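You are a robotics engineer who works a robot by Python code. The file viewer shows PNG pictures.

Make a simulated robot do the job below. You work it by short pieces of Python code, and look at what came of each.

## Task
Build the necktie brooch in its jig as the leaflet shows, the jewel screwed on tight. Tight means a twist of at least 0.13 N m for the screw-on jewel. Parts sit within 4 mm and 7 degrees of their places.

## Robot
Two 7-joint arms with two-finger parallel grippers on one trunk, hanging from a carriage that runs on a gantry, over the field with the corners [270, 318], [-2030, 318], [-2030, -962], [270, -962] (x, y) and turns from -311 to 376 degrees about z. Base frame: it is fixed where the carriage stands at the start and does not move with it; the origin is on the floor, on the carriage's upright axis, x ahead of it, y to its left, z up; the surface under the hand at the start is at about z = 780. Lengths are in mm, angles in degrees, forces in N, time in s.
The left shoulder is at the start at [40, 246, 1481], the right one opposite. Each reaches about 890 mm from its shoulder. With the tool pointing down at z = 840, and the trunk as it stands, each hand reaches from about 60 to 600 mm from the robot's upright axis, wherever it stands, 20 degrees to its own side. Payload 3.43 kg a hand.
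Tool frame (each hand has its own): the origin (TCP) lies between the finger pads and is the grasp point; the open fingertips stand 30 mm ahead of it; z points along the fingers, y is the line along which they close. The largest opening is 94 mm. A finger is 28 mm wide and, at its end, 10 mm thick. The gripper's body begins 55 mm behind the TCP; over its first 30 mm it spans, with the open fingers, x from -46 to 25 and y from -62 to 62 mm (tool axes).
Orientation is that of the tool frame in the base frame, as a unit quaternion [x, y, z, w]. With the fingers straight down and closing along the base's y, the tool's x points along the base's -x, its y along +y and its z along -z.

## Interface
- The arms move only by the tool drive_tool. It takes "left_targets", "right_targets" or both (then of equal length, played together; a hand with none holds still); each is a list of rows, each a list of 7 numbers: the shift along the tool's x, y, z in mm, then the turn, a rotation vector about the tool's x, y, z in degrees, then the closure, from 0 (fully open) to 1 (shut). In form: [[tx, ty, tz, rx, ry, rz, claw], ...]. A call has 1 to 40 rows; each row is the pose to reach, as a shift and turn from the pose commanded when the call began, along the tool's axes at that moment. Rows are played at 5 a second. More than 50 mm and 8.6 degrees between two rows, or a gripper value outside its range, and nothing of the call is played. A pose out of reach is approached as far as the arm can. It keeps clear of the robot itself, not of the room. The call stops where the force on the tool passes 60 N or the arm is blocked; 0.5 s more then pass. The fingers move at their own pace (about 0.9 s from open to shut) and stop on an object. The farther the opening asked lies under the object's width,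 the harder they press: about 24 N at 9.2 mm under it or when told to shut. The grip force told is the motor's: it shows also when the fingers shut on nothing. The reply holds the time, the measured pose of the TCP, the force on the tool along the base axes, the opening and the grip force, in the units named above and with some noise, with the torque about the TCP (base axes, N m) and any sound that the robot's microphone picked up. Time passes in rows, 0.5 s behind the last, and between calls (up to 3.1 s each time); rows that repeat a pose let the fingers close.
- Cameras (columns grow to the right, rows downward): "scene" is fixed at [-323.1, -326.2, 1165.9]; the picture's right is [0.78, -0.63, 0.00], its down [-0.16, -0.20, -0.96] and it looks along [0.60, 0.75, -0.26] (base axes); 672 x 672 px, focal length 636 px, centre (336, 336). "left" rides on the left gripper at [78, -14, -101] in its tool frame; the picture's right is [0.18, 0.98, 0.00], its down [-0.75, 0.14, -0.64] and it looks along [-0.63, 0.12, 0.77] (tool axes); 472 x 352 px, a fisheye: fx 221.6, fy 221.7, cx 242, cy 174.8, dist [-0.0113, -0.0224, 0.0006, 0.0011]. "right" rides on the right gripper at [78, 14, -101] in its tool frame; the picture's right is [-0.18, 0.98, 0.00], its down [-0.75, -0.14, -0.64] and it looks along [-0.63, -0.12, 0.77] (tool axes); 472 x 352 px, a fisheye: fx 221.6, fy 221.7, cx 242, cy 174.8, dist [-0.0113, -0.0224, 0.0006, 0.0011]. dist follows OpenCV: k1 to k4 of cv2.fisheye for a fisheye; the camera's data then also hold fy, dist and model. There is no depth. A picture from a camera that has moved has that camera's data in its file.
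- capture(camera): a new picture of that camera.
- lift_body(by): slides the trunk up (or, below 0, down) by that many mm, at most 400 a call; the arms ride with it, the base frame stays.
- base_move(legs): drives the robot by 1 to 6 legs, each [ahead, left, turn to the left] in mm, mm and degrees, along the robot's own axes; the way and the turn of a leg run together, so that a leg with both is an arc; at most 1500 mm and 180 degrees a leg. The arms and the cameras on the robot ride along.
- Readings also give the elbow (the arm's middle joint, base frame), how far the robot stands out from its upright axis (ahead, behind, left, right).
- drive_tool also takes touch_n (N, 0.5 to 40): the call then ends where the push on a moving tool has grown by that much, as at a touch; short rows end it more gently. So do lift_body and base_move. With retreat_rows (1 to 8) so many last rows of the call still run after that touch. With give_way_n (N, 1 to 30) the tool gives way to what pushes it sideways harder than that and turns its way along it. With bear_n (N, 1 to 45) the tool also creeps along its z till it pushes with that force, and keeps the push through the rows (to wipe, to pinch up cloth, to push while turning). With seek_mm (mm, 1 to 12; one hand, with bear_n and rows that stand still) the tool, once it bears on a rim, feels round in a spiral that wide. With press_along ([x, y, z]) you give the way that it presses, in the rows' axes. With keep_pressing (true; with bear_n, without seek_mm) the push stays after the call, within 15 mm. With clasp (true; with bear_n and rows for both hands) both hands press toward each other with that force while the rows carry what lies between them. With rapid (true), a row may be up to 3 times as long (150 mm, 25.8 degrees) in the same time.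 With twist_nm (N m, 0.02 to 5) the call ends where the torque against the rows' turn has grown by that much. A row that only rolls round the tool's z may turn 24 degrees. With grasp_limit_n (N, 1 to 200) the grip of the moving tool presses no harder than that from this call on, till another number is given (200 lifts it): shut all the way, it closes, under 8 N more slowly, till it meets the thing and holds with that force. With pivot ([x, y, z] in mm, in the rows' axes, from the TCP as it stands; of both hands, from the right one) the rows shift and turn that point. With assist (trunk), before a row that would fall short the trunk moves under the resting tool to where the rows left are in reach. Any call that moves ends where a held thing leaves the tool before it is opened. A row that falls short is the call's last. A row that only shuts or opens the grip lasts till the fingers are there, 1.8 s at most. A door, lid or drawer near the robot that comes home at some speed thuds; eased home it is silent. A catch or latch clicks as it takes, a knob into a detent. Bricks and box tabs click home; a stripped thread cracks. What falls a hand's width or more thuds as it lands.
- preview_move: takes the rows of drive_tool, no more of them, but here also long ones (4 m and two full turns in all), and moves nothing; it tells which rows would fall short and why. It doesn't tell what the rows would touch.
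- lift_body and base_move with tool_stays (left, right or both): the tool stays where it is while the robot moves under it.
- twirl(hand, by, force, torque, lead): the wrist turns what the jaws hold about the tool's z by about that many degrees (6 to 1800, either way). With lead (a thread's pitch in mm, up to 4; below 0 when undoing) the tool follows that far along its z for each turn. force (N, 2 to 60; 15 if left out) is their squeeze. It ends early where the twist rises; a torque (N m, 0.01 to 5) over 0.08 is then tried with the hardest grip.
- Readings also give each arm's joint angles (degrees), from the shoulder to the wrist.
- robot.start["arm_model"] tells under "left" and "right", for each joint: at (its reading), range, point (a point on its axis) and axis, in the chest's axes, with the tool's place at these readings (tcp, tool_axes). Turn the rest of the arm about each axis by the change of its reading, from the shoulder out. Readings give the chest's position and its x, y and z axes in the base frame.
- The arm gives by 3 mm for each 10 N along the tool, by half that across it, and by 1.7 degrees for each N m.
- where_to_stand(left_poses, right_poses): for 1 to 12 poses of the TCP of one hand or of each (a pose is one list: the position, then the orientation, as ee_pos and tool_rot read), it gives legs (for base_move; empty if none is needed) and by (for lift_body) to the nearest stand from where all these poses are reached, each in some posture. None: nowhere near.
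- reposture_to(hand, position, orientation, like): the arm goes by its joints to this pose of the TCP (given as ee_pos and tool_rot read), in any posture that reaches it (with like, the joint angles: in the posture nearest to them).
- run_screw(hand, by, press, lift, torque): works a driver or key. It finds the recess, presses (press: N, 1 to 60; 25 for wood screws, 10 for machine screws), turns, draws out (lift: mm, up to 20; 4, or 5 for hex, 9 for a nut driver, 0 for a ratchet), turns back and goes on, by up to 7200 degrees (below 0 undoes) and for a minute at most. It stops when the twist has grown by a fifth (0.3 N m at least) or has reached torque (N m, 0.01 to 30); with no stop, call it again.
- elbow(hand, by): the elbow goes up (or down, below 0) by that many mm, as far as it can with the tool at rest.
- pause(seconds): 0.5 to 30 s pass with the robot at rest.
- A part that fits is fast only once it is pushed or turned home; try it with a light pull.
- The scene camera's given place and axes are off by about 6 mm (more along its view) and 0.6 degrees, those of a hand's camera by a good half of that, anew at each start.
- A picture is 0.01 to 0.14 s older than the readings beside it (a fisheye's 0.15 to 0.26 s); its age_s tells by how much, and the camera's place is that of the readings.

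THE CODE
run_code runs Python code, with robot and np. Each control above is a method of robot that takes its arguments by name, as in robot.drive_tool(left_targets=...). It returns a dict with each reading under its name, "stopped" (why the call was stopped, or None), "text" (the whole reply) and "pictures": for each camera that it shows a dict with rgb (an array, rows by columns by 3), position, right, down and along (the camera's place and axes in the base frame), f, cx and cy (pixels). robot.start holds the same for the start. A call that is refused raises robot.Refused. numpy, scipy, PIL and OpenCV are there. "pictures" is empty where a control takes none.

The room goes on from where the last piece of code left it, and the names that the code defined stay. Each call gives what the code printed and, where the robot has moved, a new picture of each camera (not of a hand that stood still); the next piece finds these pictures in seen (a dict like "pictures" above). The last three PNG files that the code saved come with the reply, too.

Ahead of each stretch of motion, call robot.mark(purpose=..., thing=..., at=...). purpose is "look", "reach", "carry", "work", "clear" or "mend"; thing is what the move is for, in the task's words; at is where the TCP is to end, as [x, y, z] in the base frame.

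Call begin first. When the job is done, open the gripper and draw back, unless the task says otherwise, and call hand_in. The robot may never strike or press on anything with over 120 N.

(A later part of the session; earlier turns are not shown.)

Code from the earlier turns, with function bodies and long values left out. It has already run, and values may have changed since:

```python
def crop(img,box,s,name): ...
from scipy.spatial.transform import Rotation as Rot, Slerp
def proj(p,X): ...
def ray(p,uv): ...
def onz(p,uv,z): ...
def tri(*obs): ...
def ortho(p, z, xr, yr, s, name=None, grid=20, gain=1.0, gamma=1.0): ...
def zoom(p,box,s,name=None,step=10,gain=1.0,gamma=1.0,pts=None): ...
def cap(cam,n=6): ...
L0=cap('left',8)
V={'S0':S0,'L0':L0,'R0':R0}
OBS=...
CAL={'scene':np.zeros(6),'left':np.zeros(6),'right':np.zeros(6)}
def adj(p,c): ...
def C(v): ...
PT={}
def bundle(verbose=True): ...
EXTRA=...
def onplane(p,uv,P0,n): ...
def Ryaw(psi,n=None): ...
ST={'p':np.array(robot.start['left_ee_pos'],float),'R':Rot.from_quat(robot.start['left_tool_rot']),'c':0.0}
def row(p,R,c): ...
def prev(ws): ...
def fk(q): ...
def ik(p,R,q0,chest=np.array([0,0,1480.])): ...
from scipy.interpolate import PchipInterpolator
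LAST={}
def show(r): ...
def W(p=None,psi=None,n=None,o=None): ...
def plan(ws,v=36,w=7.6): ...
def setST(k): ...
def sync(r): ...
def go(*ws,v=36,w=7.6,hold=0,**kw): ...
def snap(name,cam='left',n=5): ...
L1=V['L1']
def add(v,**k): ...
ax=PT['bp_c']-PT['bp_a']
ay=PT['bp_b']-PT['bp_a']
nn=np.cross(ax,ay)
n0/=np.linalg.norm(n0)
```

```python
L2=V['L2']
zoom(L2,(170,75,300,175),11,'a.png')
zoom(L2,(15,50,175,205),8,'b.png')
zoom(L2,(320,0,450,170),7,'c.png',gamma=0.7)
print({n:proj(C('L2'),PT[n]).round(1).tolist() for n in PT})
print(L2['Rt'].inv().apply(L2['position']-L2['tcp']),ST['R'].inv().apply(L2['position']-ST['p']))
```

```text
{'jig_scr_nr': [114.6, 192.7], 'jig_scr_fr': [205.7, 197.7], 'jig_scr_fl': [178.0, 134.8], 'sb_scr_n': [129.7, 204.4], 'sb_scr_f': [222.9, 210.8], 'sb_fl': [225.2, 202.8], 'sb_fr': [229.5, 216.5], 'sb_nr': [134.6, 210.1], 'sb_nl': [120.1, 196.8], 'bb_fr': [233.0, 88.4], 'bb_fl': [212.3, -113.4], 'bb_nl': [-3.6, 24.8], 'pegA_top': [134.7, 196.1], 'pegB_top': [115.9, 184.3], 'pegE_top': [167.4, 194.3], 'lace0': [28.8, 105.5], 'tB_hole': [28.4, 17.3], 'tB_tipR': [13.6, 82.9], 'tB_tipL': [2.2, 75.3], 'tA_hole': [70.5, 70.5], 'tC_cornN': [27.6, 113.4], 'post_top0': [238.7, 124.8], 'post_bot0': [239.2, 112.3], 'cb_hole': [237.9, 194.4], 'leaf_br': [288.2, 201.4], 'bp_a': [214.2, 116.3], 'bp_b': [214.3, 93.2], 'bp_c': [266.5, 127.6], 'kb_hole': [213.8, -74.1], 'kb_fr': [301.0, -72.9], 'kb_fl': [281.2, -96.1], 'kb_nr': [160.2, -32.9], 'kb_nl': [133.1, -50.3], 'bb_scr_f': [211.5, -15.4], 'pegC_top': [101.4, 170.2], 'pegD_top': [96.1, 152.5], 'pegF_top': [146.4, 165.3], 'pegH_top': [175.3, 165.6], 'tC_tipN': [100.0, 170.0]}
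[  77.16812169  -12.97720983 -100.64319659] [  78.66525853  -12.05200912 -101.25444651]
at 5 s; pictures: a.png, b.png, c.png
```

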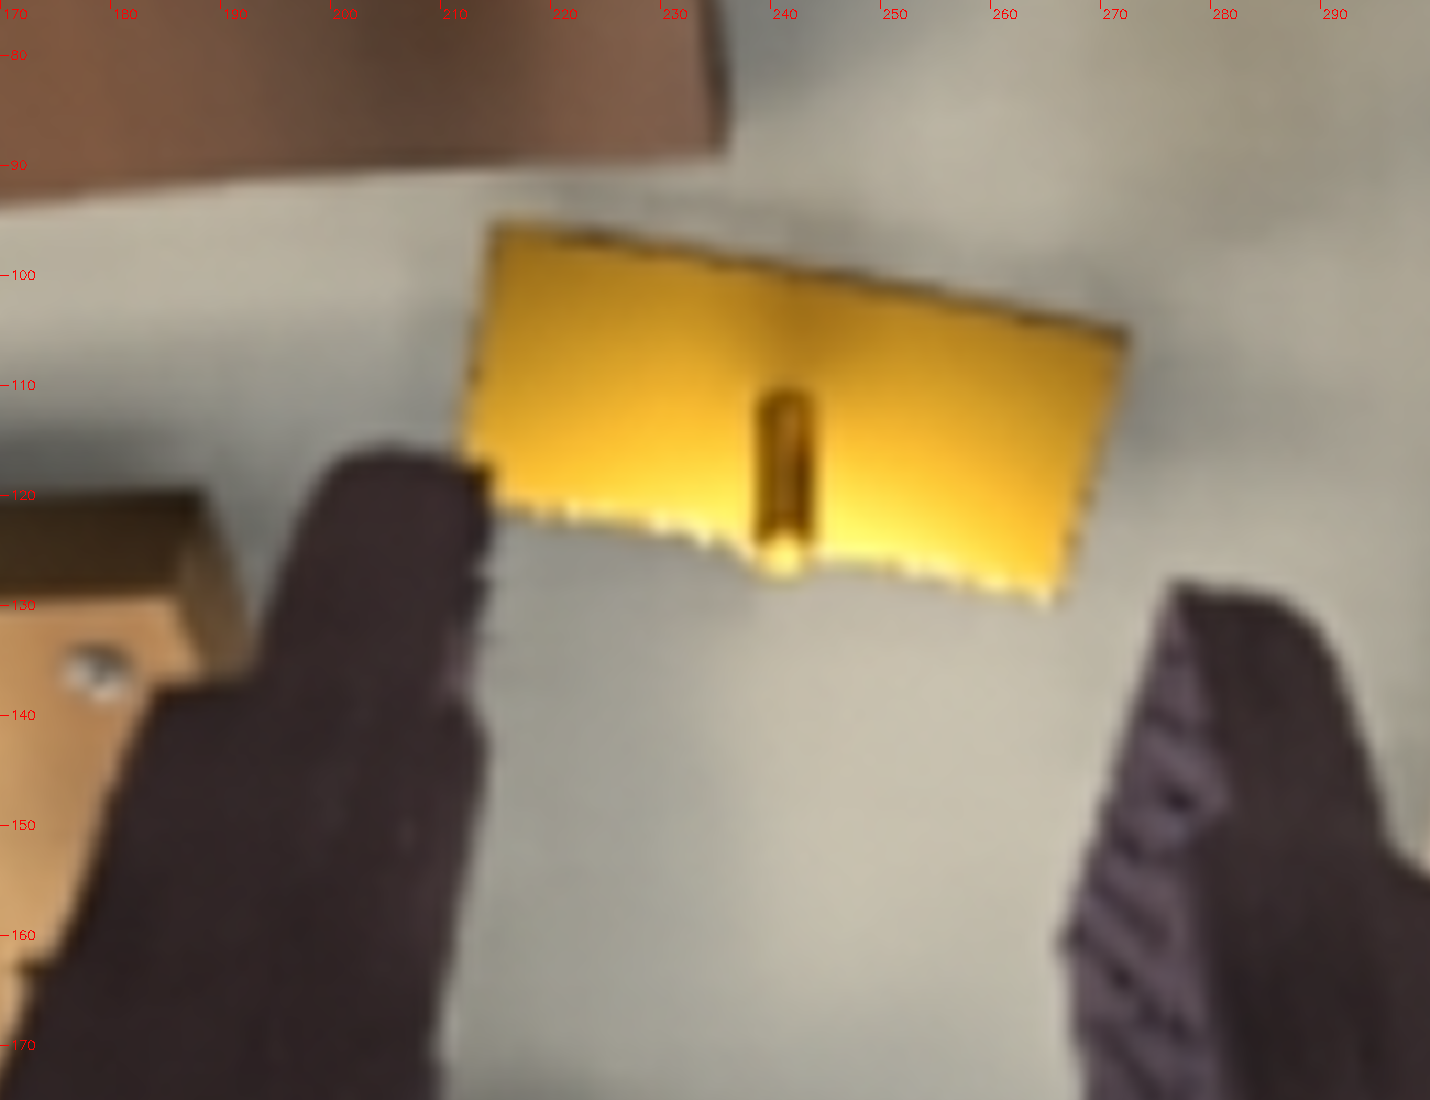

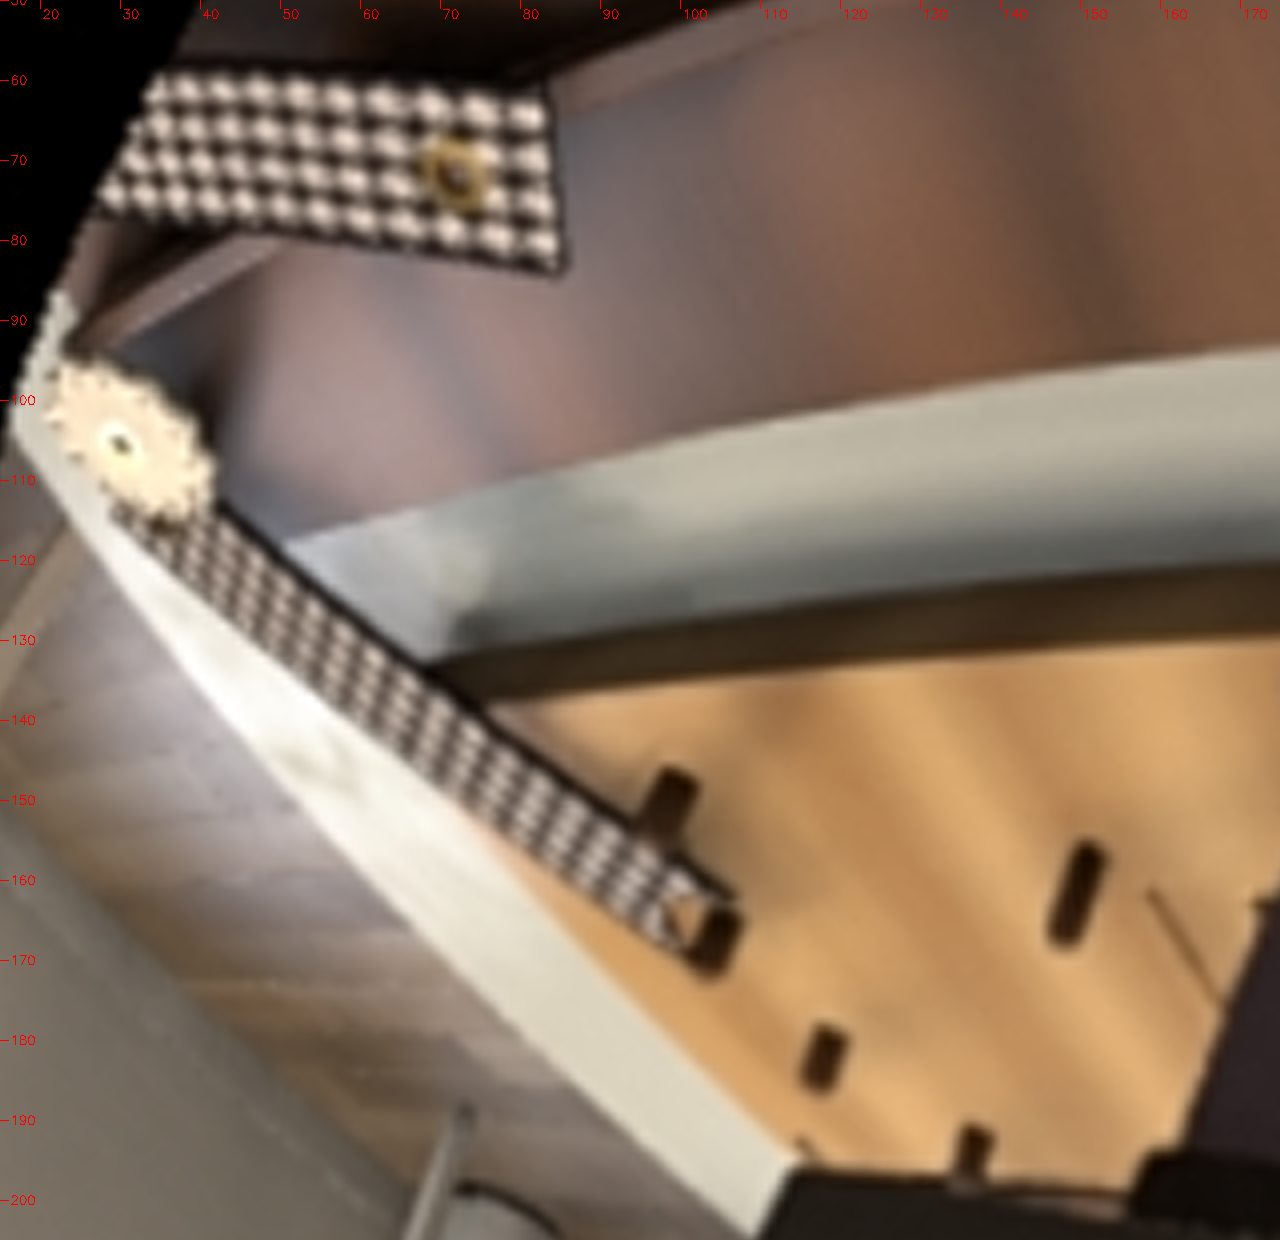

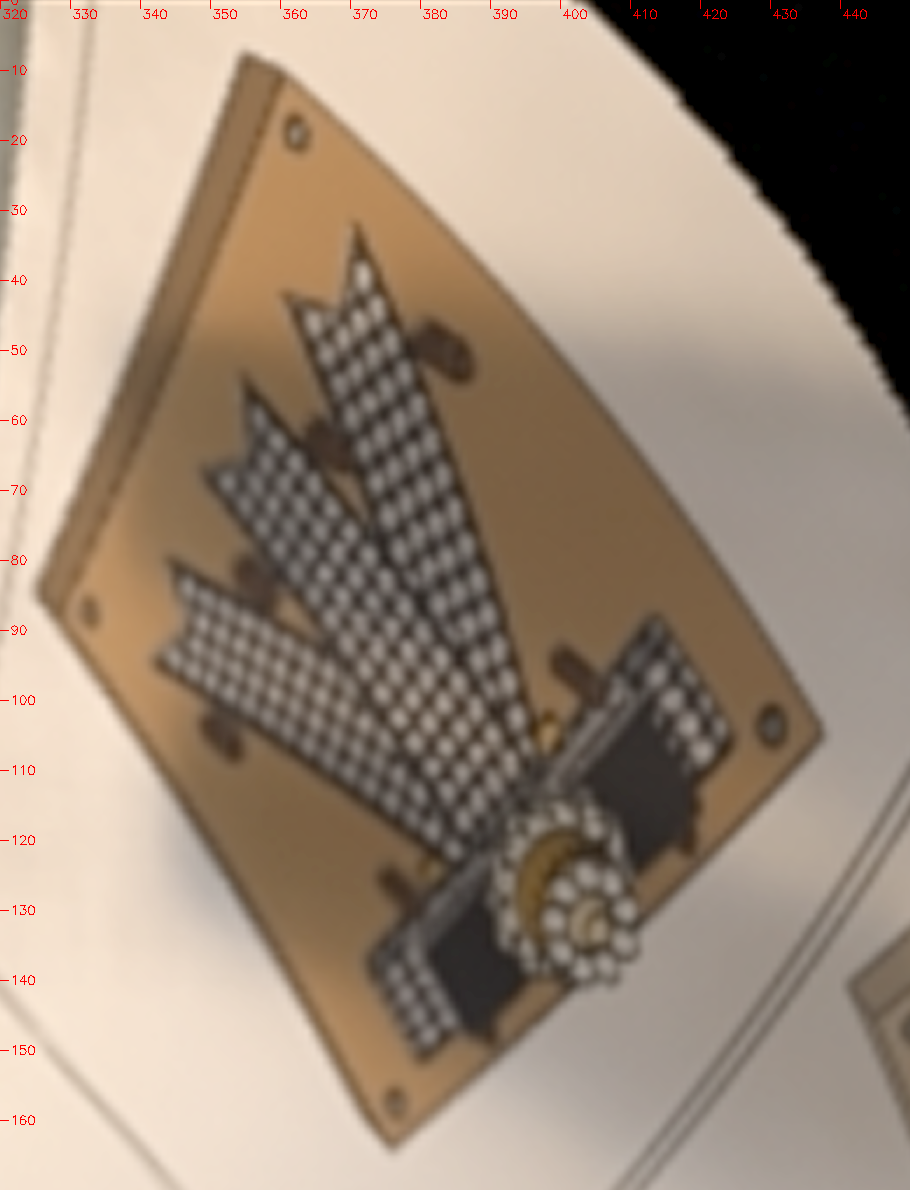

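```python
add('L2',jig_scr_fl=(178.8,136),bb_fr=(236,89.2),bp_b=(214.4,95.5),bp_c=(266,129.7),bp_d=(272.8,105.5),post_top0=(241.3,125),post_bot0=(241.5,112.7),tA_hole=(71.8,71.8),lace0=(30,105.3),pegB_top=(117.3,184.2),pegF_top=(148.2,166.3),pegC_top=(103.2,170.3),cb_hole=(239.3,195.3))
add('L0',bp_d=(185.5,194.7)); add('S0',bp_c=(405.6,381.5),bp_b=(374,384.7))
# nominal camera in the tool frame
al=np.array([-0.6315,0.1165,0.7665]); rt=np.array([0.1815,0.9834,0]); al/=np.linalg.norm(al); rt-=al*(rt@al); rt/=np.linalg.norm(rt)
CT=dict(L0); CT.update(position=np.array([77.6,-14.1,-100.6]),right=rt,along=al,down=np.cross(al,rt))
FING=[(94,(173.3,112),(313.5,135.5)),(69.3,(192,114),(297.5,132)),(39.2,(214.8,117.3),(276.2,127.6))]
def fing(d,cal):
    c=adj(CT,cal['left']); r=[]
    for o,a,b in FING:
        A=onz(c,a,30);B=onz(c,b,30); r+=[(A[1]+B[1])/2/0.4,(B[1]-A[1]-o)/1.2,(A[0]-B[0])/0.6]
    A=onz(c,(173.3,112),30);B=onz(c,(313.5,135.5),30);A2=onz(c,(173,145),30);B2=onz(c,(301.3,166),30)
    r+=[(A[0]+A2[0])/2/1.0,(B[0]+B2[0])/2/0.6]
    return np.array(r)
EXTRA=EXTRA[:1]; bundle(False); print(fing(PT,CAL).round(1))
EXTRA=EXTRA[:1]+[fing]
bundle(); print(fing(PT,CAL).round(1))
ax=PT['bp_c']-PT['bp_a']+PT['bp_d']-PT['bp_b']; ay=PT['bp_b']-PT['bp_a']+PT['bp_d']-PT['bp_c']; nn=np.cross(ax,ay); print(np.linalg.norm(ax)/2,np.linalg.norm(ay)/2,nn/np.linalg.norm(nn),np.degrees(np.arctan2(ax[1],ax[0])))
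n1=PT['post_top0']-PT['post_bot0']; print(np.linalg.norm(n1),n1/np.linalg.norm(n1))
def intool(v,X):
    # world point -> tool frame, by way of the camera of view v
    c=C(v); k=C(CT); Rc=np.stack([c['right'],c['down'],c['along']],1); Rk=np.stack([k['right'],k['down'],k['along']],1)
    return (np.asarray(X)-c['position'])@Rc@Rk.T+k['position']
for n in ['post_top0','post_bot0','bp_a','bp_b','bp_c','bp_d']: print(n,intool('L2',PT[n]).round(1))
zz=intool('L2',PT['post_bot0'])[2]
for n in ['bp_b','bp_c','bp_d']: print(onz(C(CT),OBS[n]['L2'],zz).round(1))
```

```text
scene [-0.13  0.72  4.09 -0.44 -0.53 -0.64] +- [2.47 2.52 3.29 0.12 0.14 0.12]
left [-1.04  1.85  2.69 -0.12 -0.04  0.06] +- [0.9  1.43 1.57 0.12 0.14 0.13]
right [-1.45 -0.05 -2.11  0.05 -0.17  0.12] +- [1.45 1.73 2.07 0.21 0.19 0.18]
[-1.1  1.7  0.7 -0.6  1.5  0.8 -0.9  1.4  0.2 -1.6 -4.5]
scene [-0.07  1.65  2.14 -0.5  -0.54 -0.67] +- [2.29 2.23 2.51 0.12 0.13 0.12]
left [-0.18 -0.28  3.67 -0.18 -0.1  -0.03] +- [0.4  0.52 0.95 0.11 0.12 0.11]
right [-1.75 -0.36 -1.27  0.05 -0.21  0.07] +- [1.41 1.58 1.95 0.21 0.19 0.17]
jig_scr_nr [179.6 293.  792.2] [0.7 0.8 0.9] {'S0': [0.1, 0.0], 'L0': [-0.0, 0.1], 'L1': [-0.1, -0.2]}
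jig_scr_fr [341.9 292.  792.2] [0.7 0.8 0.9] {'S0': [-0.2, -0.2], 'R0': [-0.1, 0.1], 'L0': [-0.3, 0.1]}
jig_scr_fl [341.8 423.5 792.3] [0.5 0.6 0.8] {'S0': [-0.4, -0.3], 'R0': [-0.2, -0.1], 'L0': [0.1, -0.3], 'L1': [-0.1, 0.1], 'L2': [0.3, -0.1]}
sb_scr_n [171.8 229.4 784. ] [0.8 0.9 1. ] {'S0': [0.1, -0.1], 'L0': [0.0, -0.1]}
sb_scr_f [356.6 227.9 784.1] [0.8 0.9 1. ] {'S0': [0.0, 0.4], 'L0': [-0.2, 0.4], 'R0': [0.4, -0.1]}
sb_fl [364.6 257.9 783.1] [0.8 0.8 1. ] {'S0': [0.1, -0.0], 'R0': [-0.1, -0.0], 'L0': [0.3, -0.2]}
sb_fr [364.1 199.1 783. ] [0.9 0.9 1.1] {'S0': [0.4, -0.1], 'R0': [0.2, -0.2], 'L0': [0.2, -0.3]}
sb_nr [166.1 199.4 783. ] [0.9 1.  1. ] {'S0': [-0.0, -0.1], 'L0': [-0.1, -0.0]}
sb_nl [165.9 258.4 782.8] [0.8 0.9 1.1] {'S0': [-0.0, 0.0], 'L0': [-0.0, 0.1]}
bb_fr [399.3 467.3 783.5] [0.5 0.7 0.9] {'S0': [0.4, 0.1], 'L0': [0.1, -0.1], 'R0': [0.1, 0.1], 'L2': [-0.1, -0.0]}
bb_fl [401.1 636.3 783.5] [1.  1.1 1. ] {'S0': [-0.1, -0.0], 'L0': [0.1, -0.1], 'L1': [-0.0, 0.2]}
bb_nl [151.9 636.3 783.5] [0.9 1.  1. ] {'S0': [-0.2, 0.0], 'L0': [-0.1, 0.1]}
pegA_top [231.8 304.3 801.3] [0.6 0.7 1. ] {'S0': [-0.0, -0.1], 'L0': [-0.3, -0.1], 'L1': [0.2, -0.1]}
pegB_top [217.9 339.8 801.4] [0.6 0.6 0.9] {'S0': [0.1, 0.1], 'L0': [-0.0, -0.0], 'L1': [0.1, -0.2], 'L2': [-0.0, 0.3]}
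pegE_top [297.7 324.6 805.3] [0.7 0.8 1. ] {'S0': [0.1, 0.1], 'L0': [0.0, 0.1], 'R0': [0.1, -0.1]}
lace0 [160.  503.2 794.5] [0.7 0.6 0.9] {'S0': [0.0, 0.0], 'L0': [0.1, -0.0], 'L2': [0.1, 0.1]}
tB_hole [248.2 594.5 801. ] [0.7 0.8 1.2] {'S0': [0.3, 0.0], 'L0': [0.2, 0.2], 'L1': [-0.1, -0.2]}
tB_tipR [134.  541.6 783.6] [0.8 0.8 1.2] {'S0': [0.0, -0.0], 'L0': [0.0, -0.0]}
tB_tipL [125.9 565.5 789.7] [0.8 0.9 1.2] {'S0': [0.2, -0.0], 'L0': [0.1, -0.2]}
tA_hole [265.5 518.9 795.6] [0.5 0.6 0.8] {'S0': [-0.3, -0.1], 'L0': [-0.2, 0.2], 'L1': [-0.3, 0.2], 'L2': [-0.1, -0.3]}
tC_cornN [127.6 488.8 787. ] [0.8 0.7 1.1] {'S0': [-0.1, 0.0], 'L0': [-0.1, 0.1]}
post_top0 [403.6 449.  805.9] [0.5 0.7 0.9] {'S0': [-0.1, 0.2], 'L0': [0.2, -0.9], 'R0': [-0.2, -0.1], 'L1': [0.5, 0.6], 'L2': [-0.0, 0.1]}
post_bot0 [401.8 441.9 783.5] [0.5 0.7 0.9] {'S0': [0.0, 0.2], 'L0': [0.3, 0.0], 'R0': [0.2, 0.4], 'L1': [-0.2, -0.1], 'L2': [-0.0, 0.1]}
cb_hole [389.2 305.  792.3] [0.6 0.9 0.9] {'S0': [-0.1, -0.1], 'R0': [-0.2, 0.1], 'L2': [-0.0, -0.0]}
leaf_br [461.1 267.2 783.1] [1.4 1.3 1.5] {'S0': [-0.4, -0.1], 'R0': [-0.6, 0.3]}
bp_a [378.2 436.7 783.1] [3.8 1.5 5. ] {'L1': [-0.1, 0.1], 'L0': [0.2, -0.1]}
bp_b [380.1 459.4 780.2] [0.5 0.7 0.9] {'L1': [0.2, -0.1], 'L0': [-0.5, 0.3], 'L2': [-0.3, -0.2], 'S0': [0.5, 0.1]}
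bp_c [422.9 425.4 787.7] [0.5 0.7 0.9] {'L1': [-0.2, -0.2], 'L0': [-0.1, -0.0], 'L2': [0.0, -0.1], 'S0': [0.2, -0.4]}
kb_hole [400.  594.3 795. ] [4.9 1.9 5.8] {'L1': [0.0, 0.0], 'L0': [-0.0, -0.0]}
kb_fr [444.3 593.5 792.3] [7.8 2.5 7.7] {'L1': [-0.1, -0.0], 'L0': [0.1, 0.1]}
kb_fl [436.7 616.1 780.2] [6.5 2.6 6.8] {'L1': [-0.1, -0.0], 'L0': [0.1, 0.1]}
kb_nr [369.4 572.1 799.7] [3.8 1.4 5. ] {'L1': [0.1, -0.0], 'L0': [-0.1, -0.1]}
kb_nl [354.6 592.5 797.3] [3.1 1.5 4.4] {'L1': [-0.1, 0.0], 'L0': [0.1, 0.1]}
bb_scr_f [393.4 551.5 783.4] [1.  0.9 1.2] {'L1': [-0.1, 0.0], 'L0': [0.1, 0.2], 'S0': [-0.1, 0.1]}
pegC_top [217.4 377.8 802.4] [0.6 0.6 0.9] {'L1': [0.1, -0.1], 'L0': [-0.3, 0.2], 'S0': [0.0, 0.2], 'L2': [-0.2, 0.1]}
pegD_top [232.  412.2 800.5] [0.6 0.6 1. ] {'L1': [0.0, 0.0], 'S0': [-0.0, 0.0]}
pegF_top [297.6 391.9 805.5] [0.5 0.6 0.9] {'L1': [-0.0, 0.3], 'S0': [0.0, 0.0], 'R0': [0.1, -0.1], 'L2': [-0.1, -0.2]}
pegH_top [332.7 392.1 805.7] [0.6 0.7 1. ] {'L1': [0.1, 0.2], 'S0': [-0.1, 0.1], 'R0': [0.0, -0.2]}
tC_tipN [211.3 375.1 800.6] [0.6 0.7 1. ] {'L1': [0.0, 0.1], 'S0': [-0.2, 0.1]}
bp_d [428.5 447.6 780.5] [0.6 1.  1.3] {'L2': [0.0, 0.1], 'L0': [0.2, -0.1]}
[-0.5  0.4  0.5  0.   0.6  0.6 -0.3  0.8  0.1  0.5 -0.7]
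47.99856812013288 23.25171139038599 [0.00388692 0.22196534 0.97504681] -13.947902089625938
23.611818945807155 [0.07904433 0.3037201  0.94947675]
post_top0 [-1.7 -0.5 54.2]
post_bot0 [-1.9 -0.4 77.8]
bp_a [-11.9 -22.1  81.6]
bp_b [ 10.4 -25.6  77.6]
bp_c [-13.5  24.   77. ]
bp_d [10.4 24.2 76.8]
[ 10.2 -25.4  77.8]
[-14.1  24.2  77.8]
[10.1 24.3 77.8]
at 5 s; pictures: none, as the robot has not moved
```

```python
def T(x,y,z): return ST['p']+ST['R'].apply([x,y,z])
g=T(-1.5,-0.2,39.5)
robot.mark(purpose='reach',thing='back plate with post',at=g.tolist())
r=go(W(g,o=16),v=16)
def grip(o=0,n=1,**kw):
    c=float(np.clip(1-o/94,0,1)); r=robot.drive_tool(left_targets=[[0,0,0,0,0,0,c]]*n,**kw); ST['o']=o; show(r); return r
r=grip(0,grasp_limit_n=15)
snap('L3'); zoom(V['L3'],(170,75,320,175),9,'a.png')
```

```text
4 rows stopped None | t 6.3 pos [403.5 452.4 822. ] err [ 0.1 -0.   2.1] rot err [ 0.08 -0.17 -0.13] F [-0.3, 0.1, 0.9] T [0.0, 0.02, -0.01] open 16.2 grip 0.0 q [41.6, 31.4, -67.2, 13.0, -62.1, 10.8, -42.8] elbow [251.1, 398.8, 1260.4] chest [0.3, -0.2, 1479.7]
   left joints allow a turn about the tool's z of : [200.0, -210.0]
stopped None | t 7.6 pos [403.3 452.1 820.1] err [-0.1 -0.3  0.2] rot err [ 0.08 -0.17 -0.13] F [1.1, -0.2, 0.3] T [0.0, 0.0, 0.01] open 3.6 grip 14.7 q [41.6, 31.5, -68.0, 13.1, -61.8, 11.5, -42.4] elbow [254.4, 396.6, 1263.0] chest [0.2, -0.3, 1479.7]
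   left_mean force : [-0.1, 0.12, 0.09]
   right_mean force : [0.11, -0.01, -0.13]
   left joints allow a turn about the tool's z of : [200.0, -210.0]
at 8 s; pictures: scene, left, a.png
```

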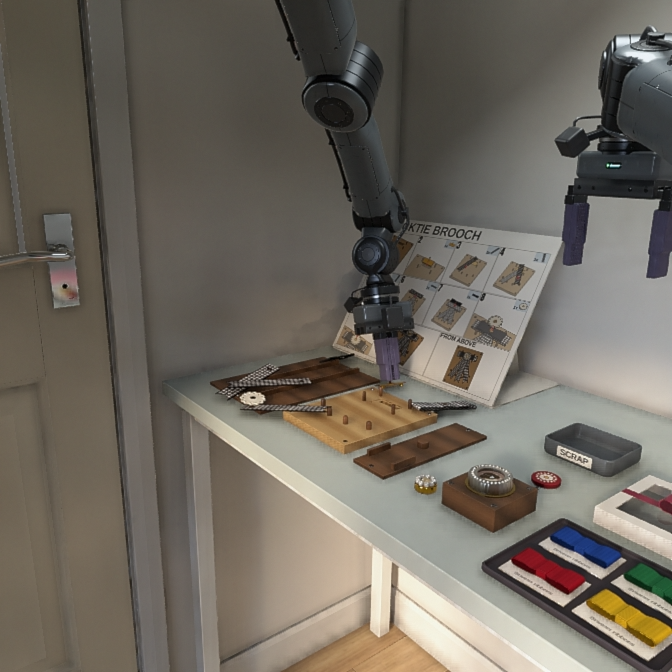

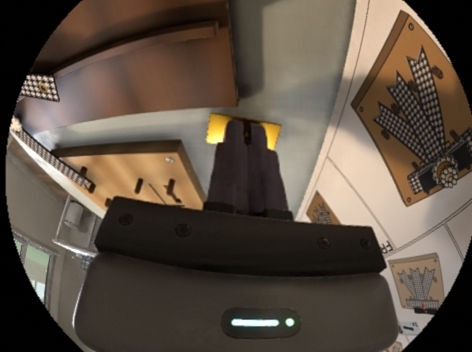

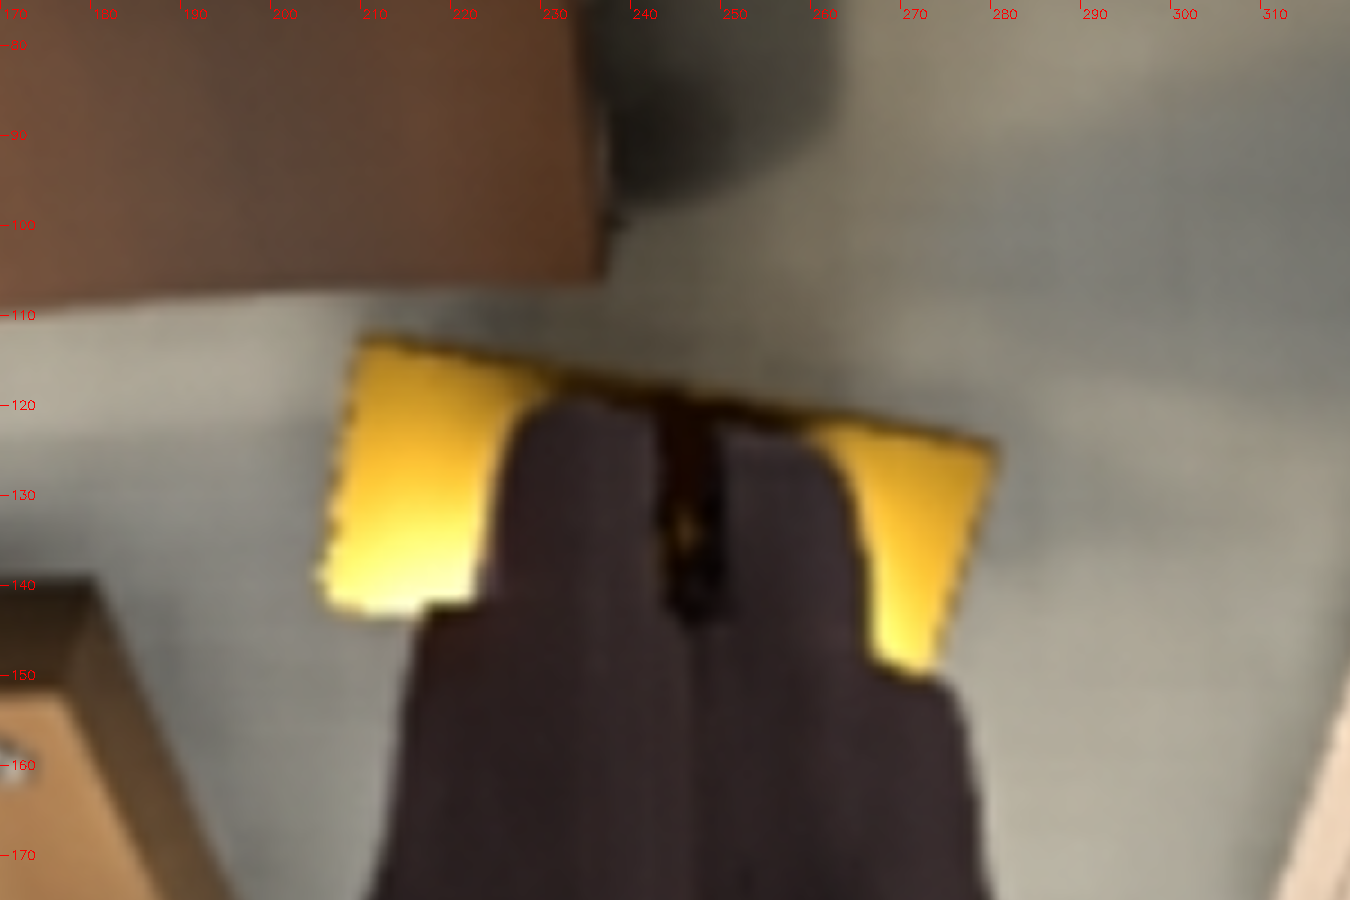

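```python
add('L3',bb_fr=(237.7,106.4))
for uv in [(209.9,112.3),(281,124.5),(204.8,142)]: print(onz(C(CT),uv,38).round(1))
robot.mark(purpose='carry',thing='back plate with post',at=[315,358,829])
r=go(W([398,450,858],-95,[0.05,0.22,1]),W([345,390,868],-40,[0,0.05,1]),W([315,358.3,856],0,[0,0,1]))
snap('L4'); zoom(V['L4'],(130,50,370,200),6,'a.png'); zoom(V['L3'],(10,60,200,210),7,'b.png')
ortho(C('L4'),792.2,(260,370),(280,440),9,'c.png',grid=10)
```

```text
[ 12.6 -24.3  38. ]
[12.4 24.8 38. ]
[-11.4 -25.5  38. ]
15 rows stopped stopped in row 15 (left hand): the held thing left the tool; the commanded pose is now the measured one | t 11.4 pos [315.6 359.5 856.4] err [0.6 1.2 0.4] rot err [-0.23 -0.11  0.23] F [0.1, -0.1, -0.6] T [-0.02, 0.0, 0.01] open 0.0 grip 18.6 q [-6.4, 37.2, -14.1, 86.9, -61.8, -50.8, 77.4] elbow [37.5, 443.6, 1205.4] chest [0.2, -0.4, 1479.2]
   left joints allow a turn about the tool's z of : [280.0, -230.0]
   stopped in row 15 (left hand) : the held thing left the tool; the commanded pose is now the measured one
at 11 s; pictures: scene, left, a.png, b.png, c.png
```

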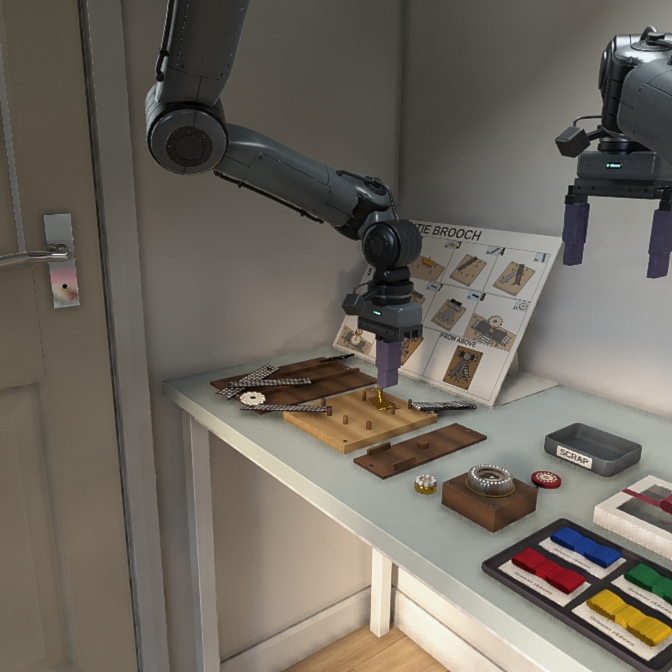

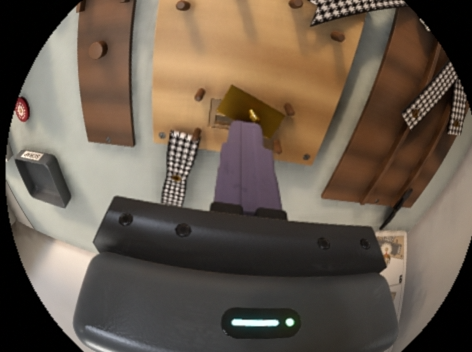

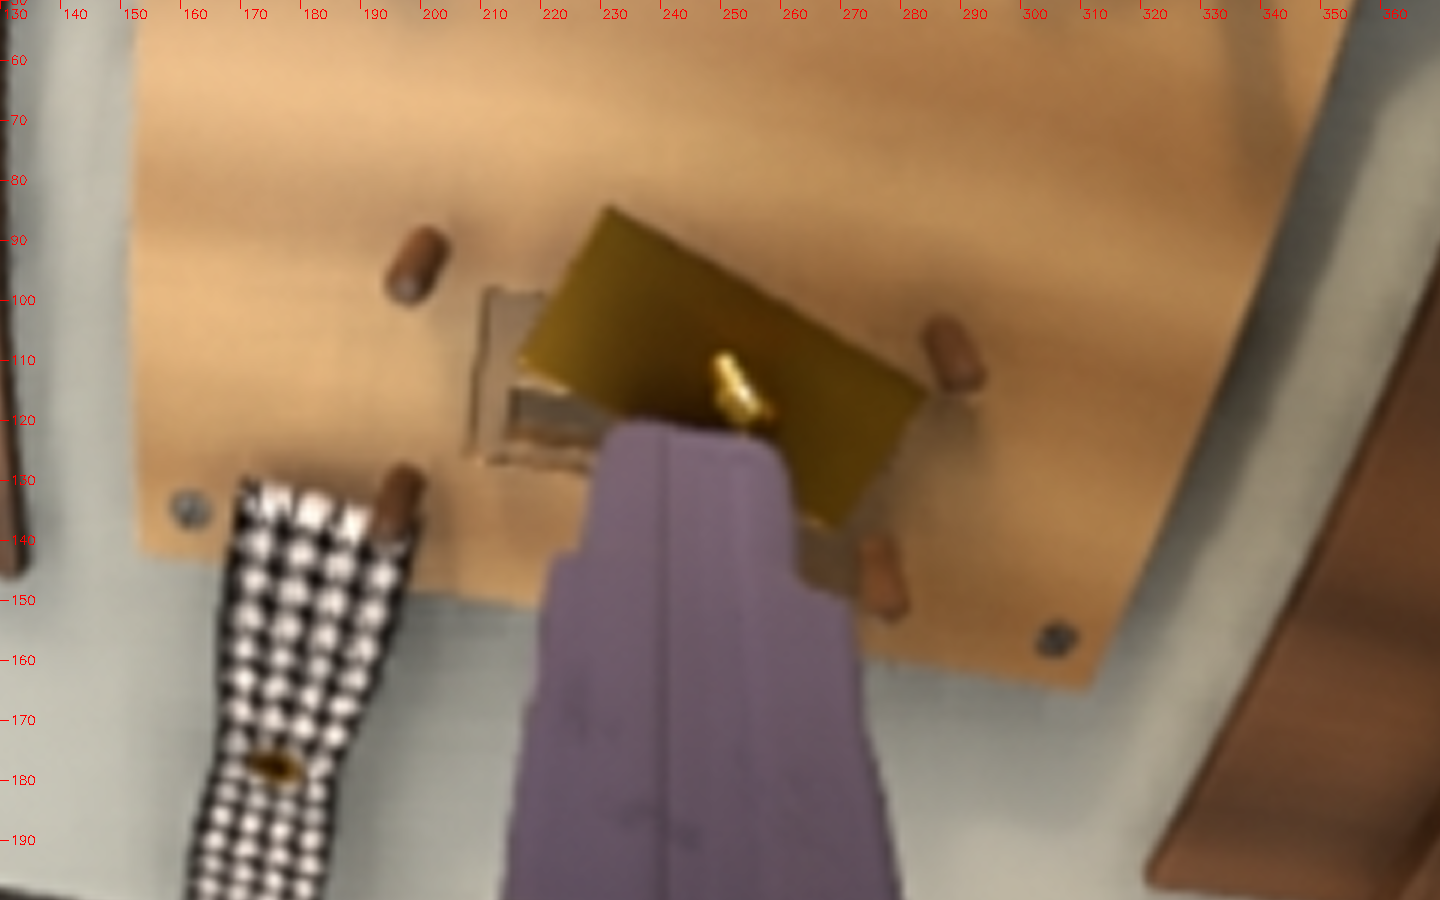

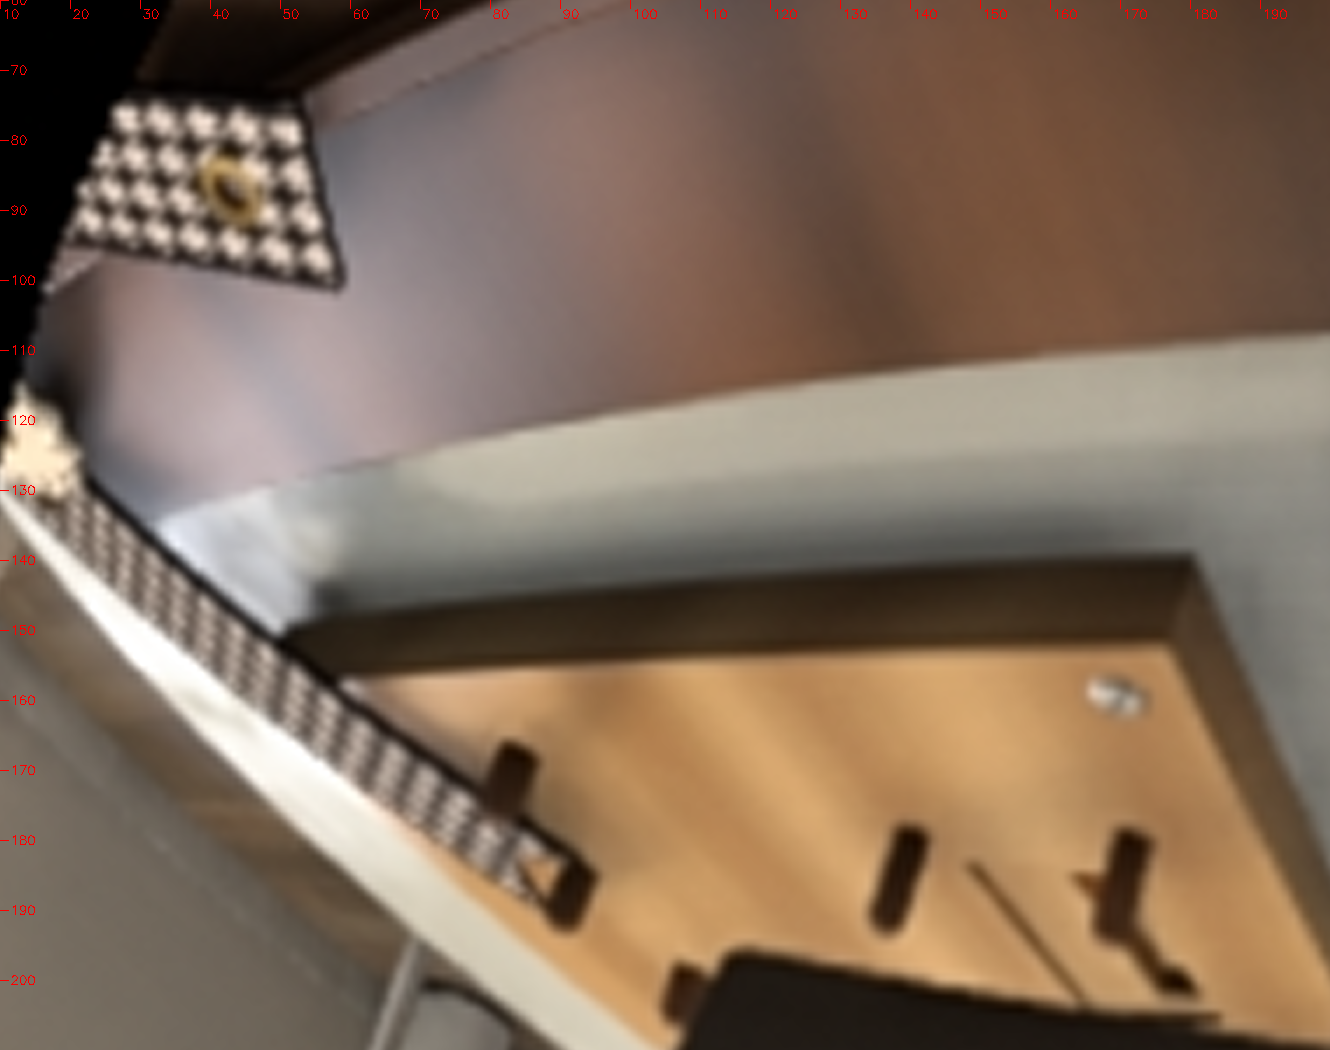

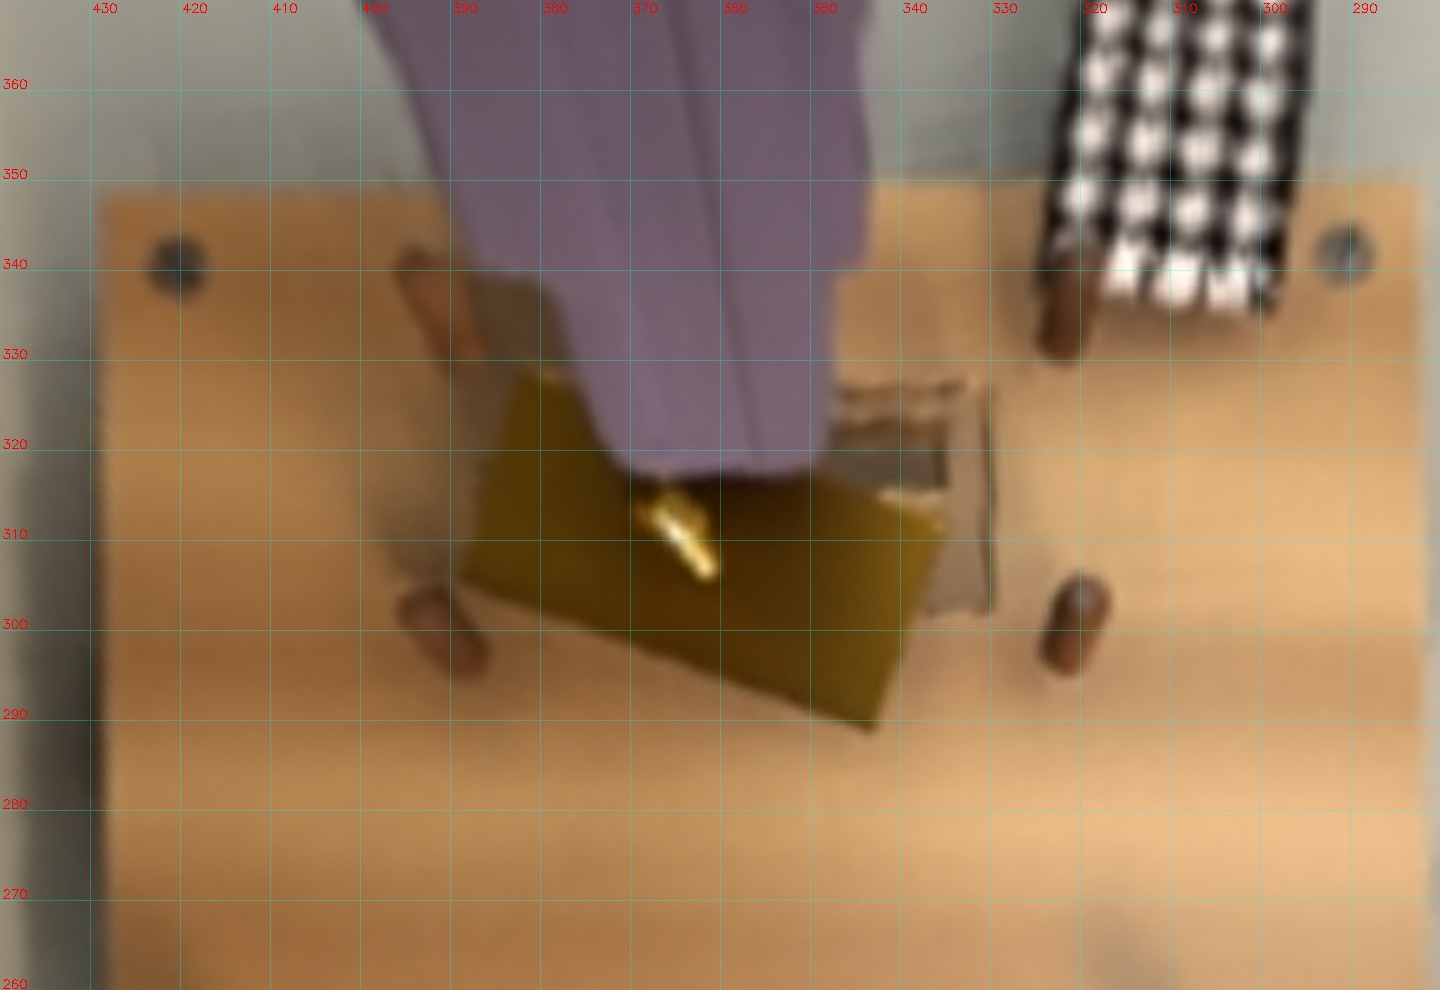

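```python
snap('L5'); V['S1']=cap('scene',8)
print(V['L4']['position'],V['L5']['position'],V['L4']['sd'],V['L4']['along'],V['L5']['along'],V['L2']['sd'],V['L3']['sd'])
zoom(V['L5'],(150,70,330,200),8,'a.png',gamma=0.8); zoom(V['S1'],(350,375,440,425),14,'b.png',gamma=0.8)
zoom(V['L5'],(0,0,472,240),3.3,'c.png',step=20,gamma=0.8,pts=[proj(C('L5'),PT[n]) for n in PT])
```

```text
[238.  342.5 955.1] [238.  342.5 955.1] [0. 0. 0.] [ 0.63080198  0.11843017 -0.76685276] [ 0.63080198  0.11843017 -0.76685276] [0. 0. 0.] [0. 0. 0.]
at 11 s; pictures: a.png, b.png, c.png
```

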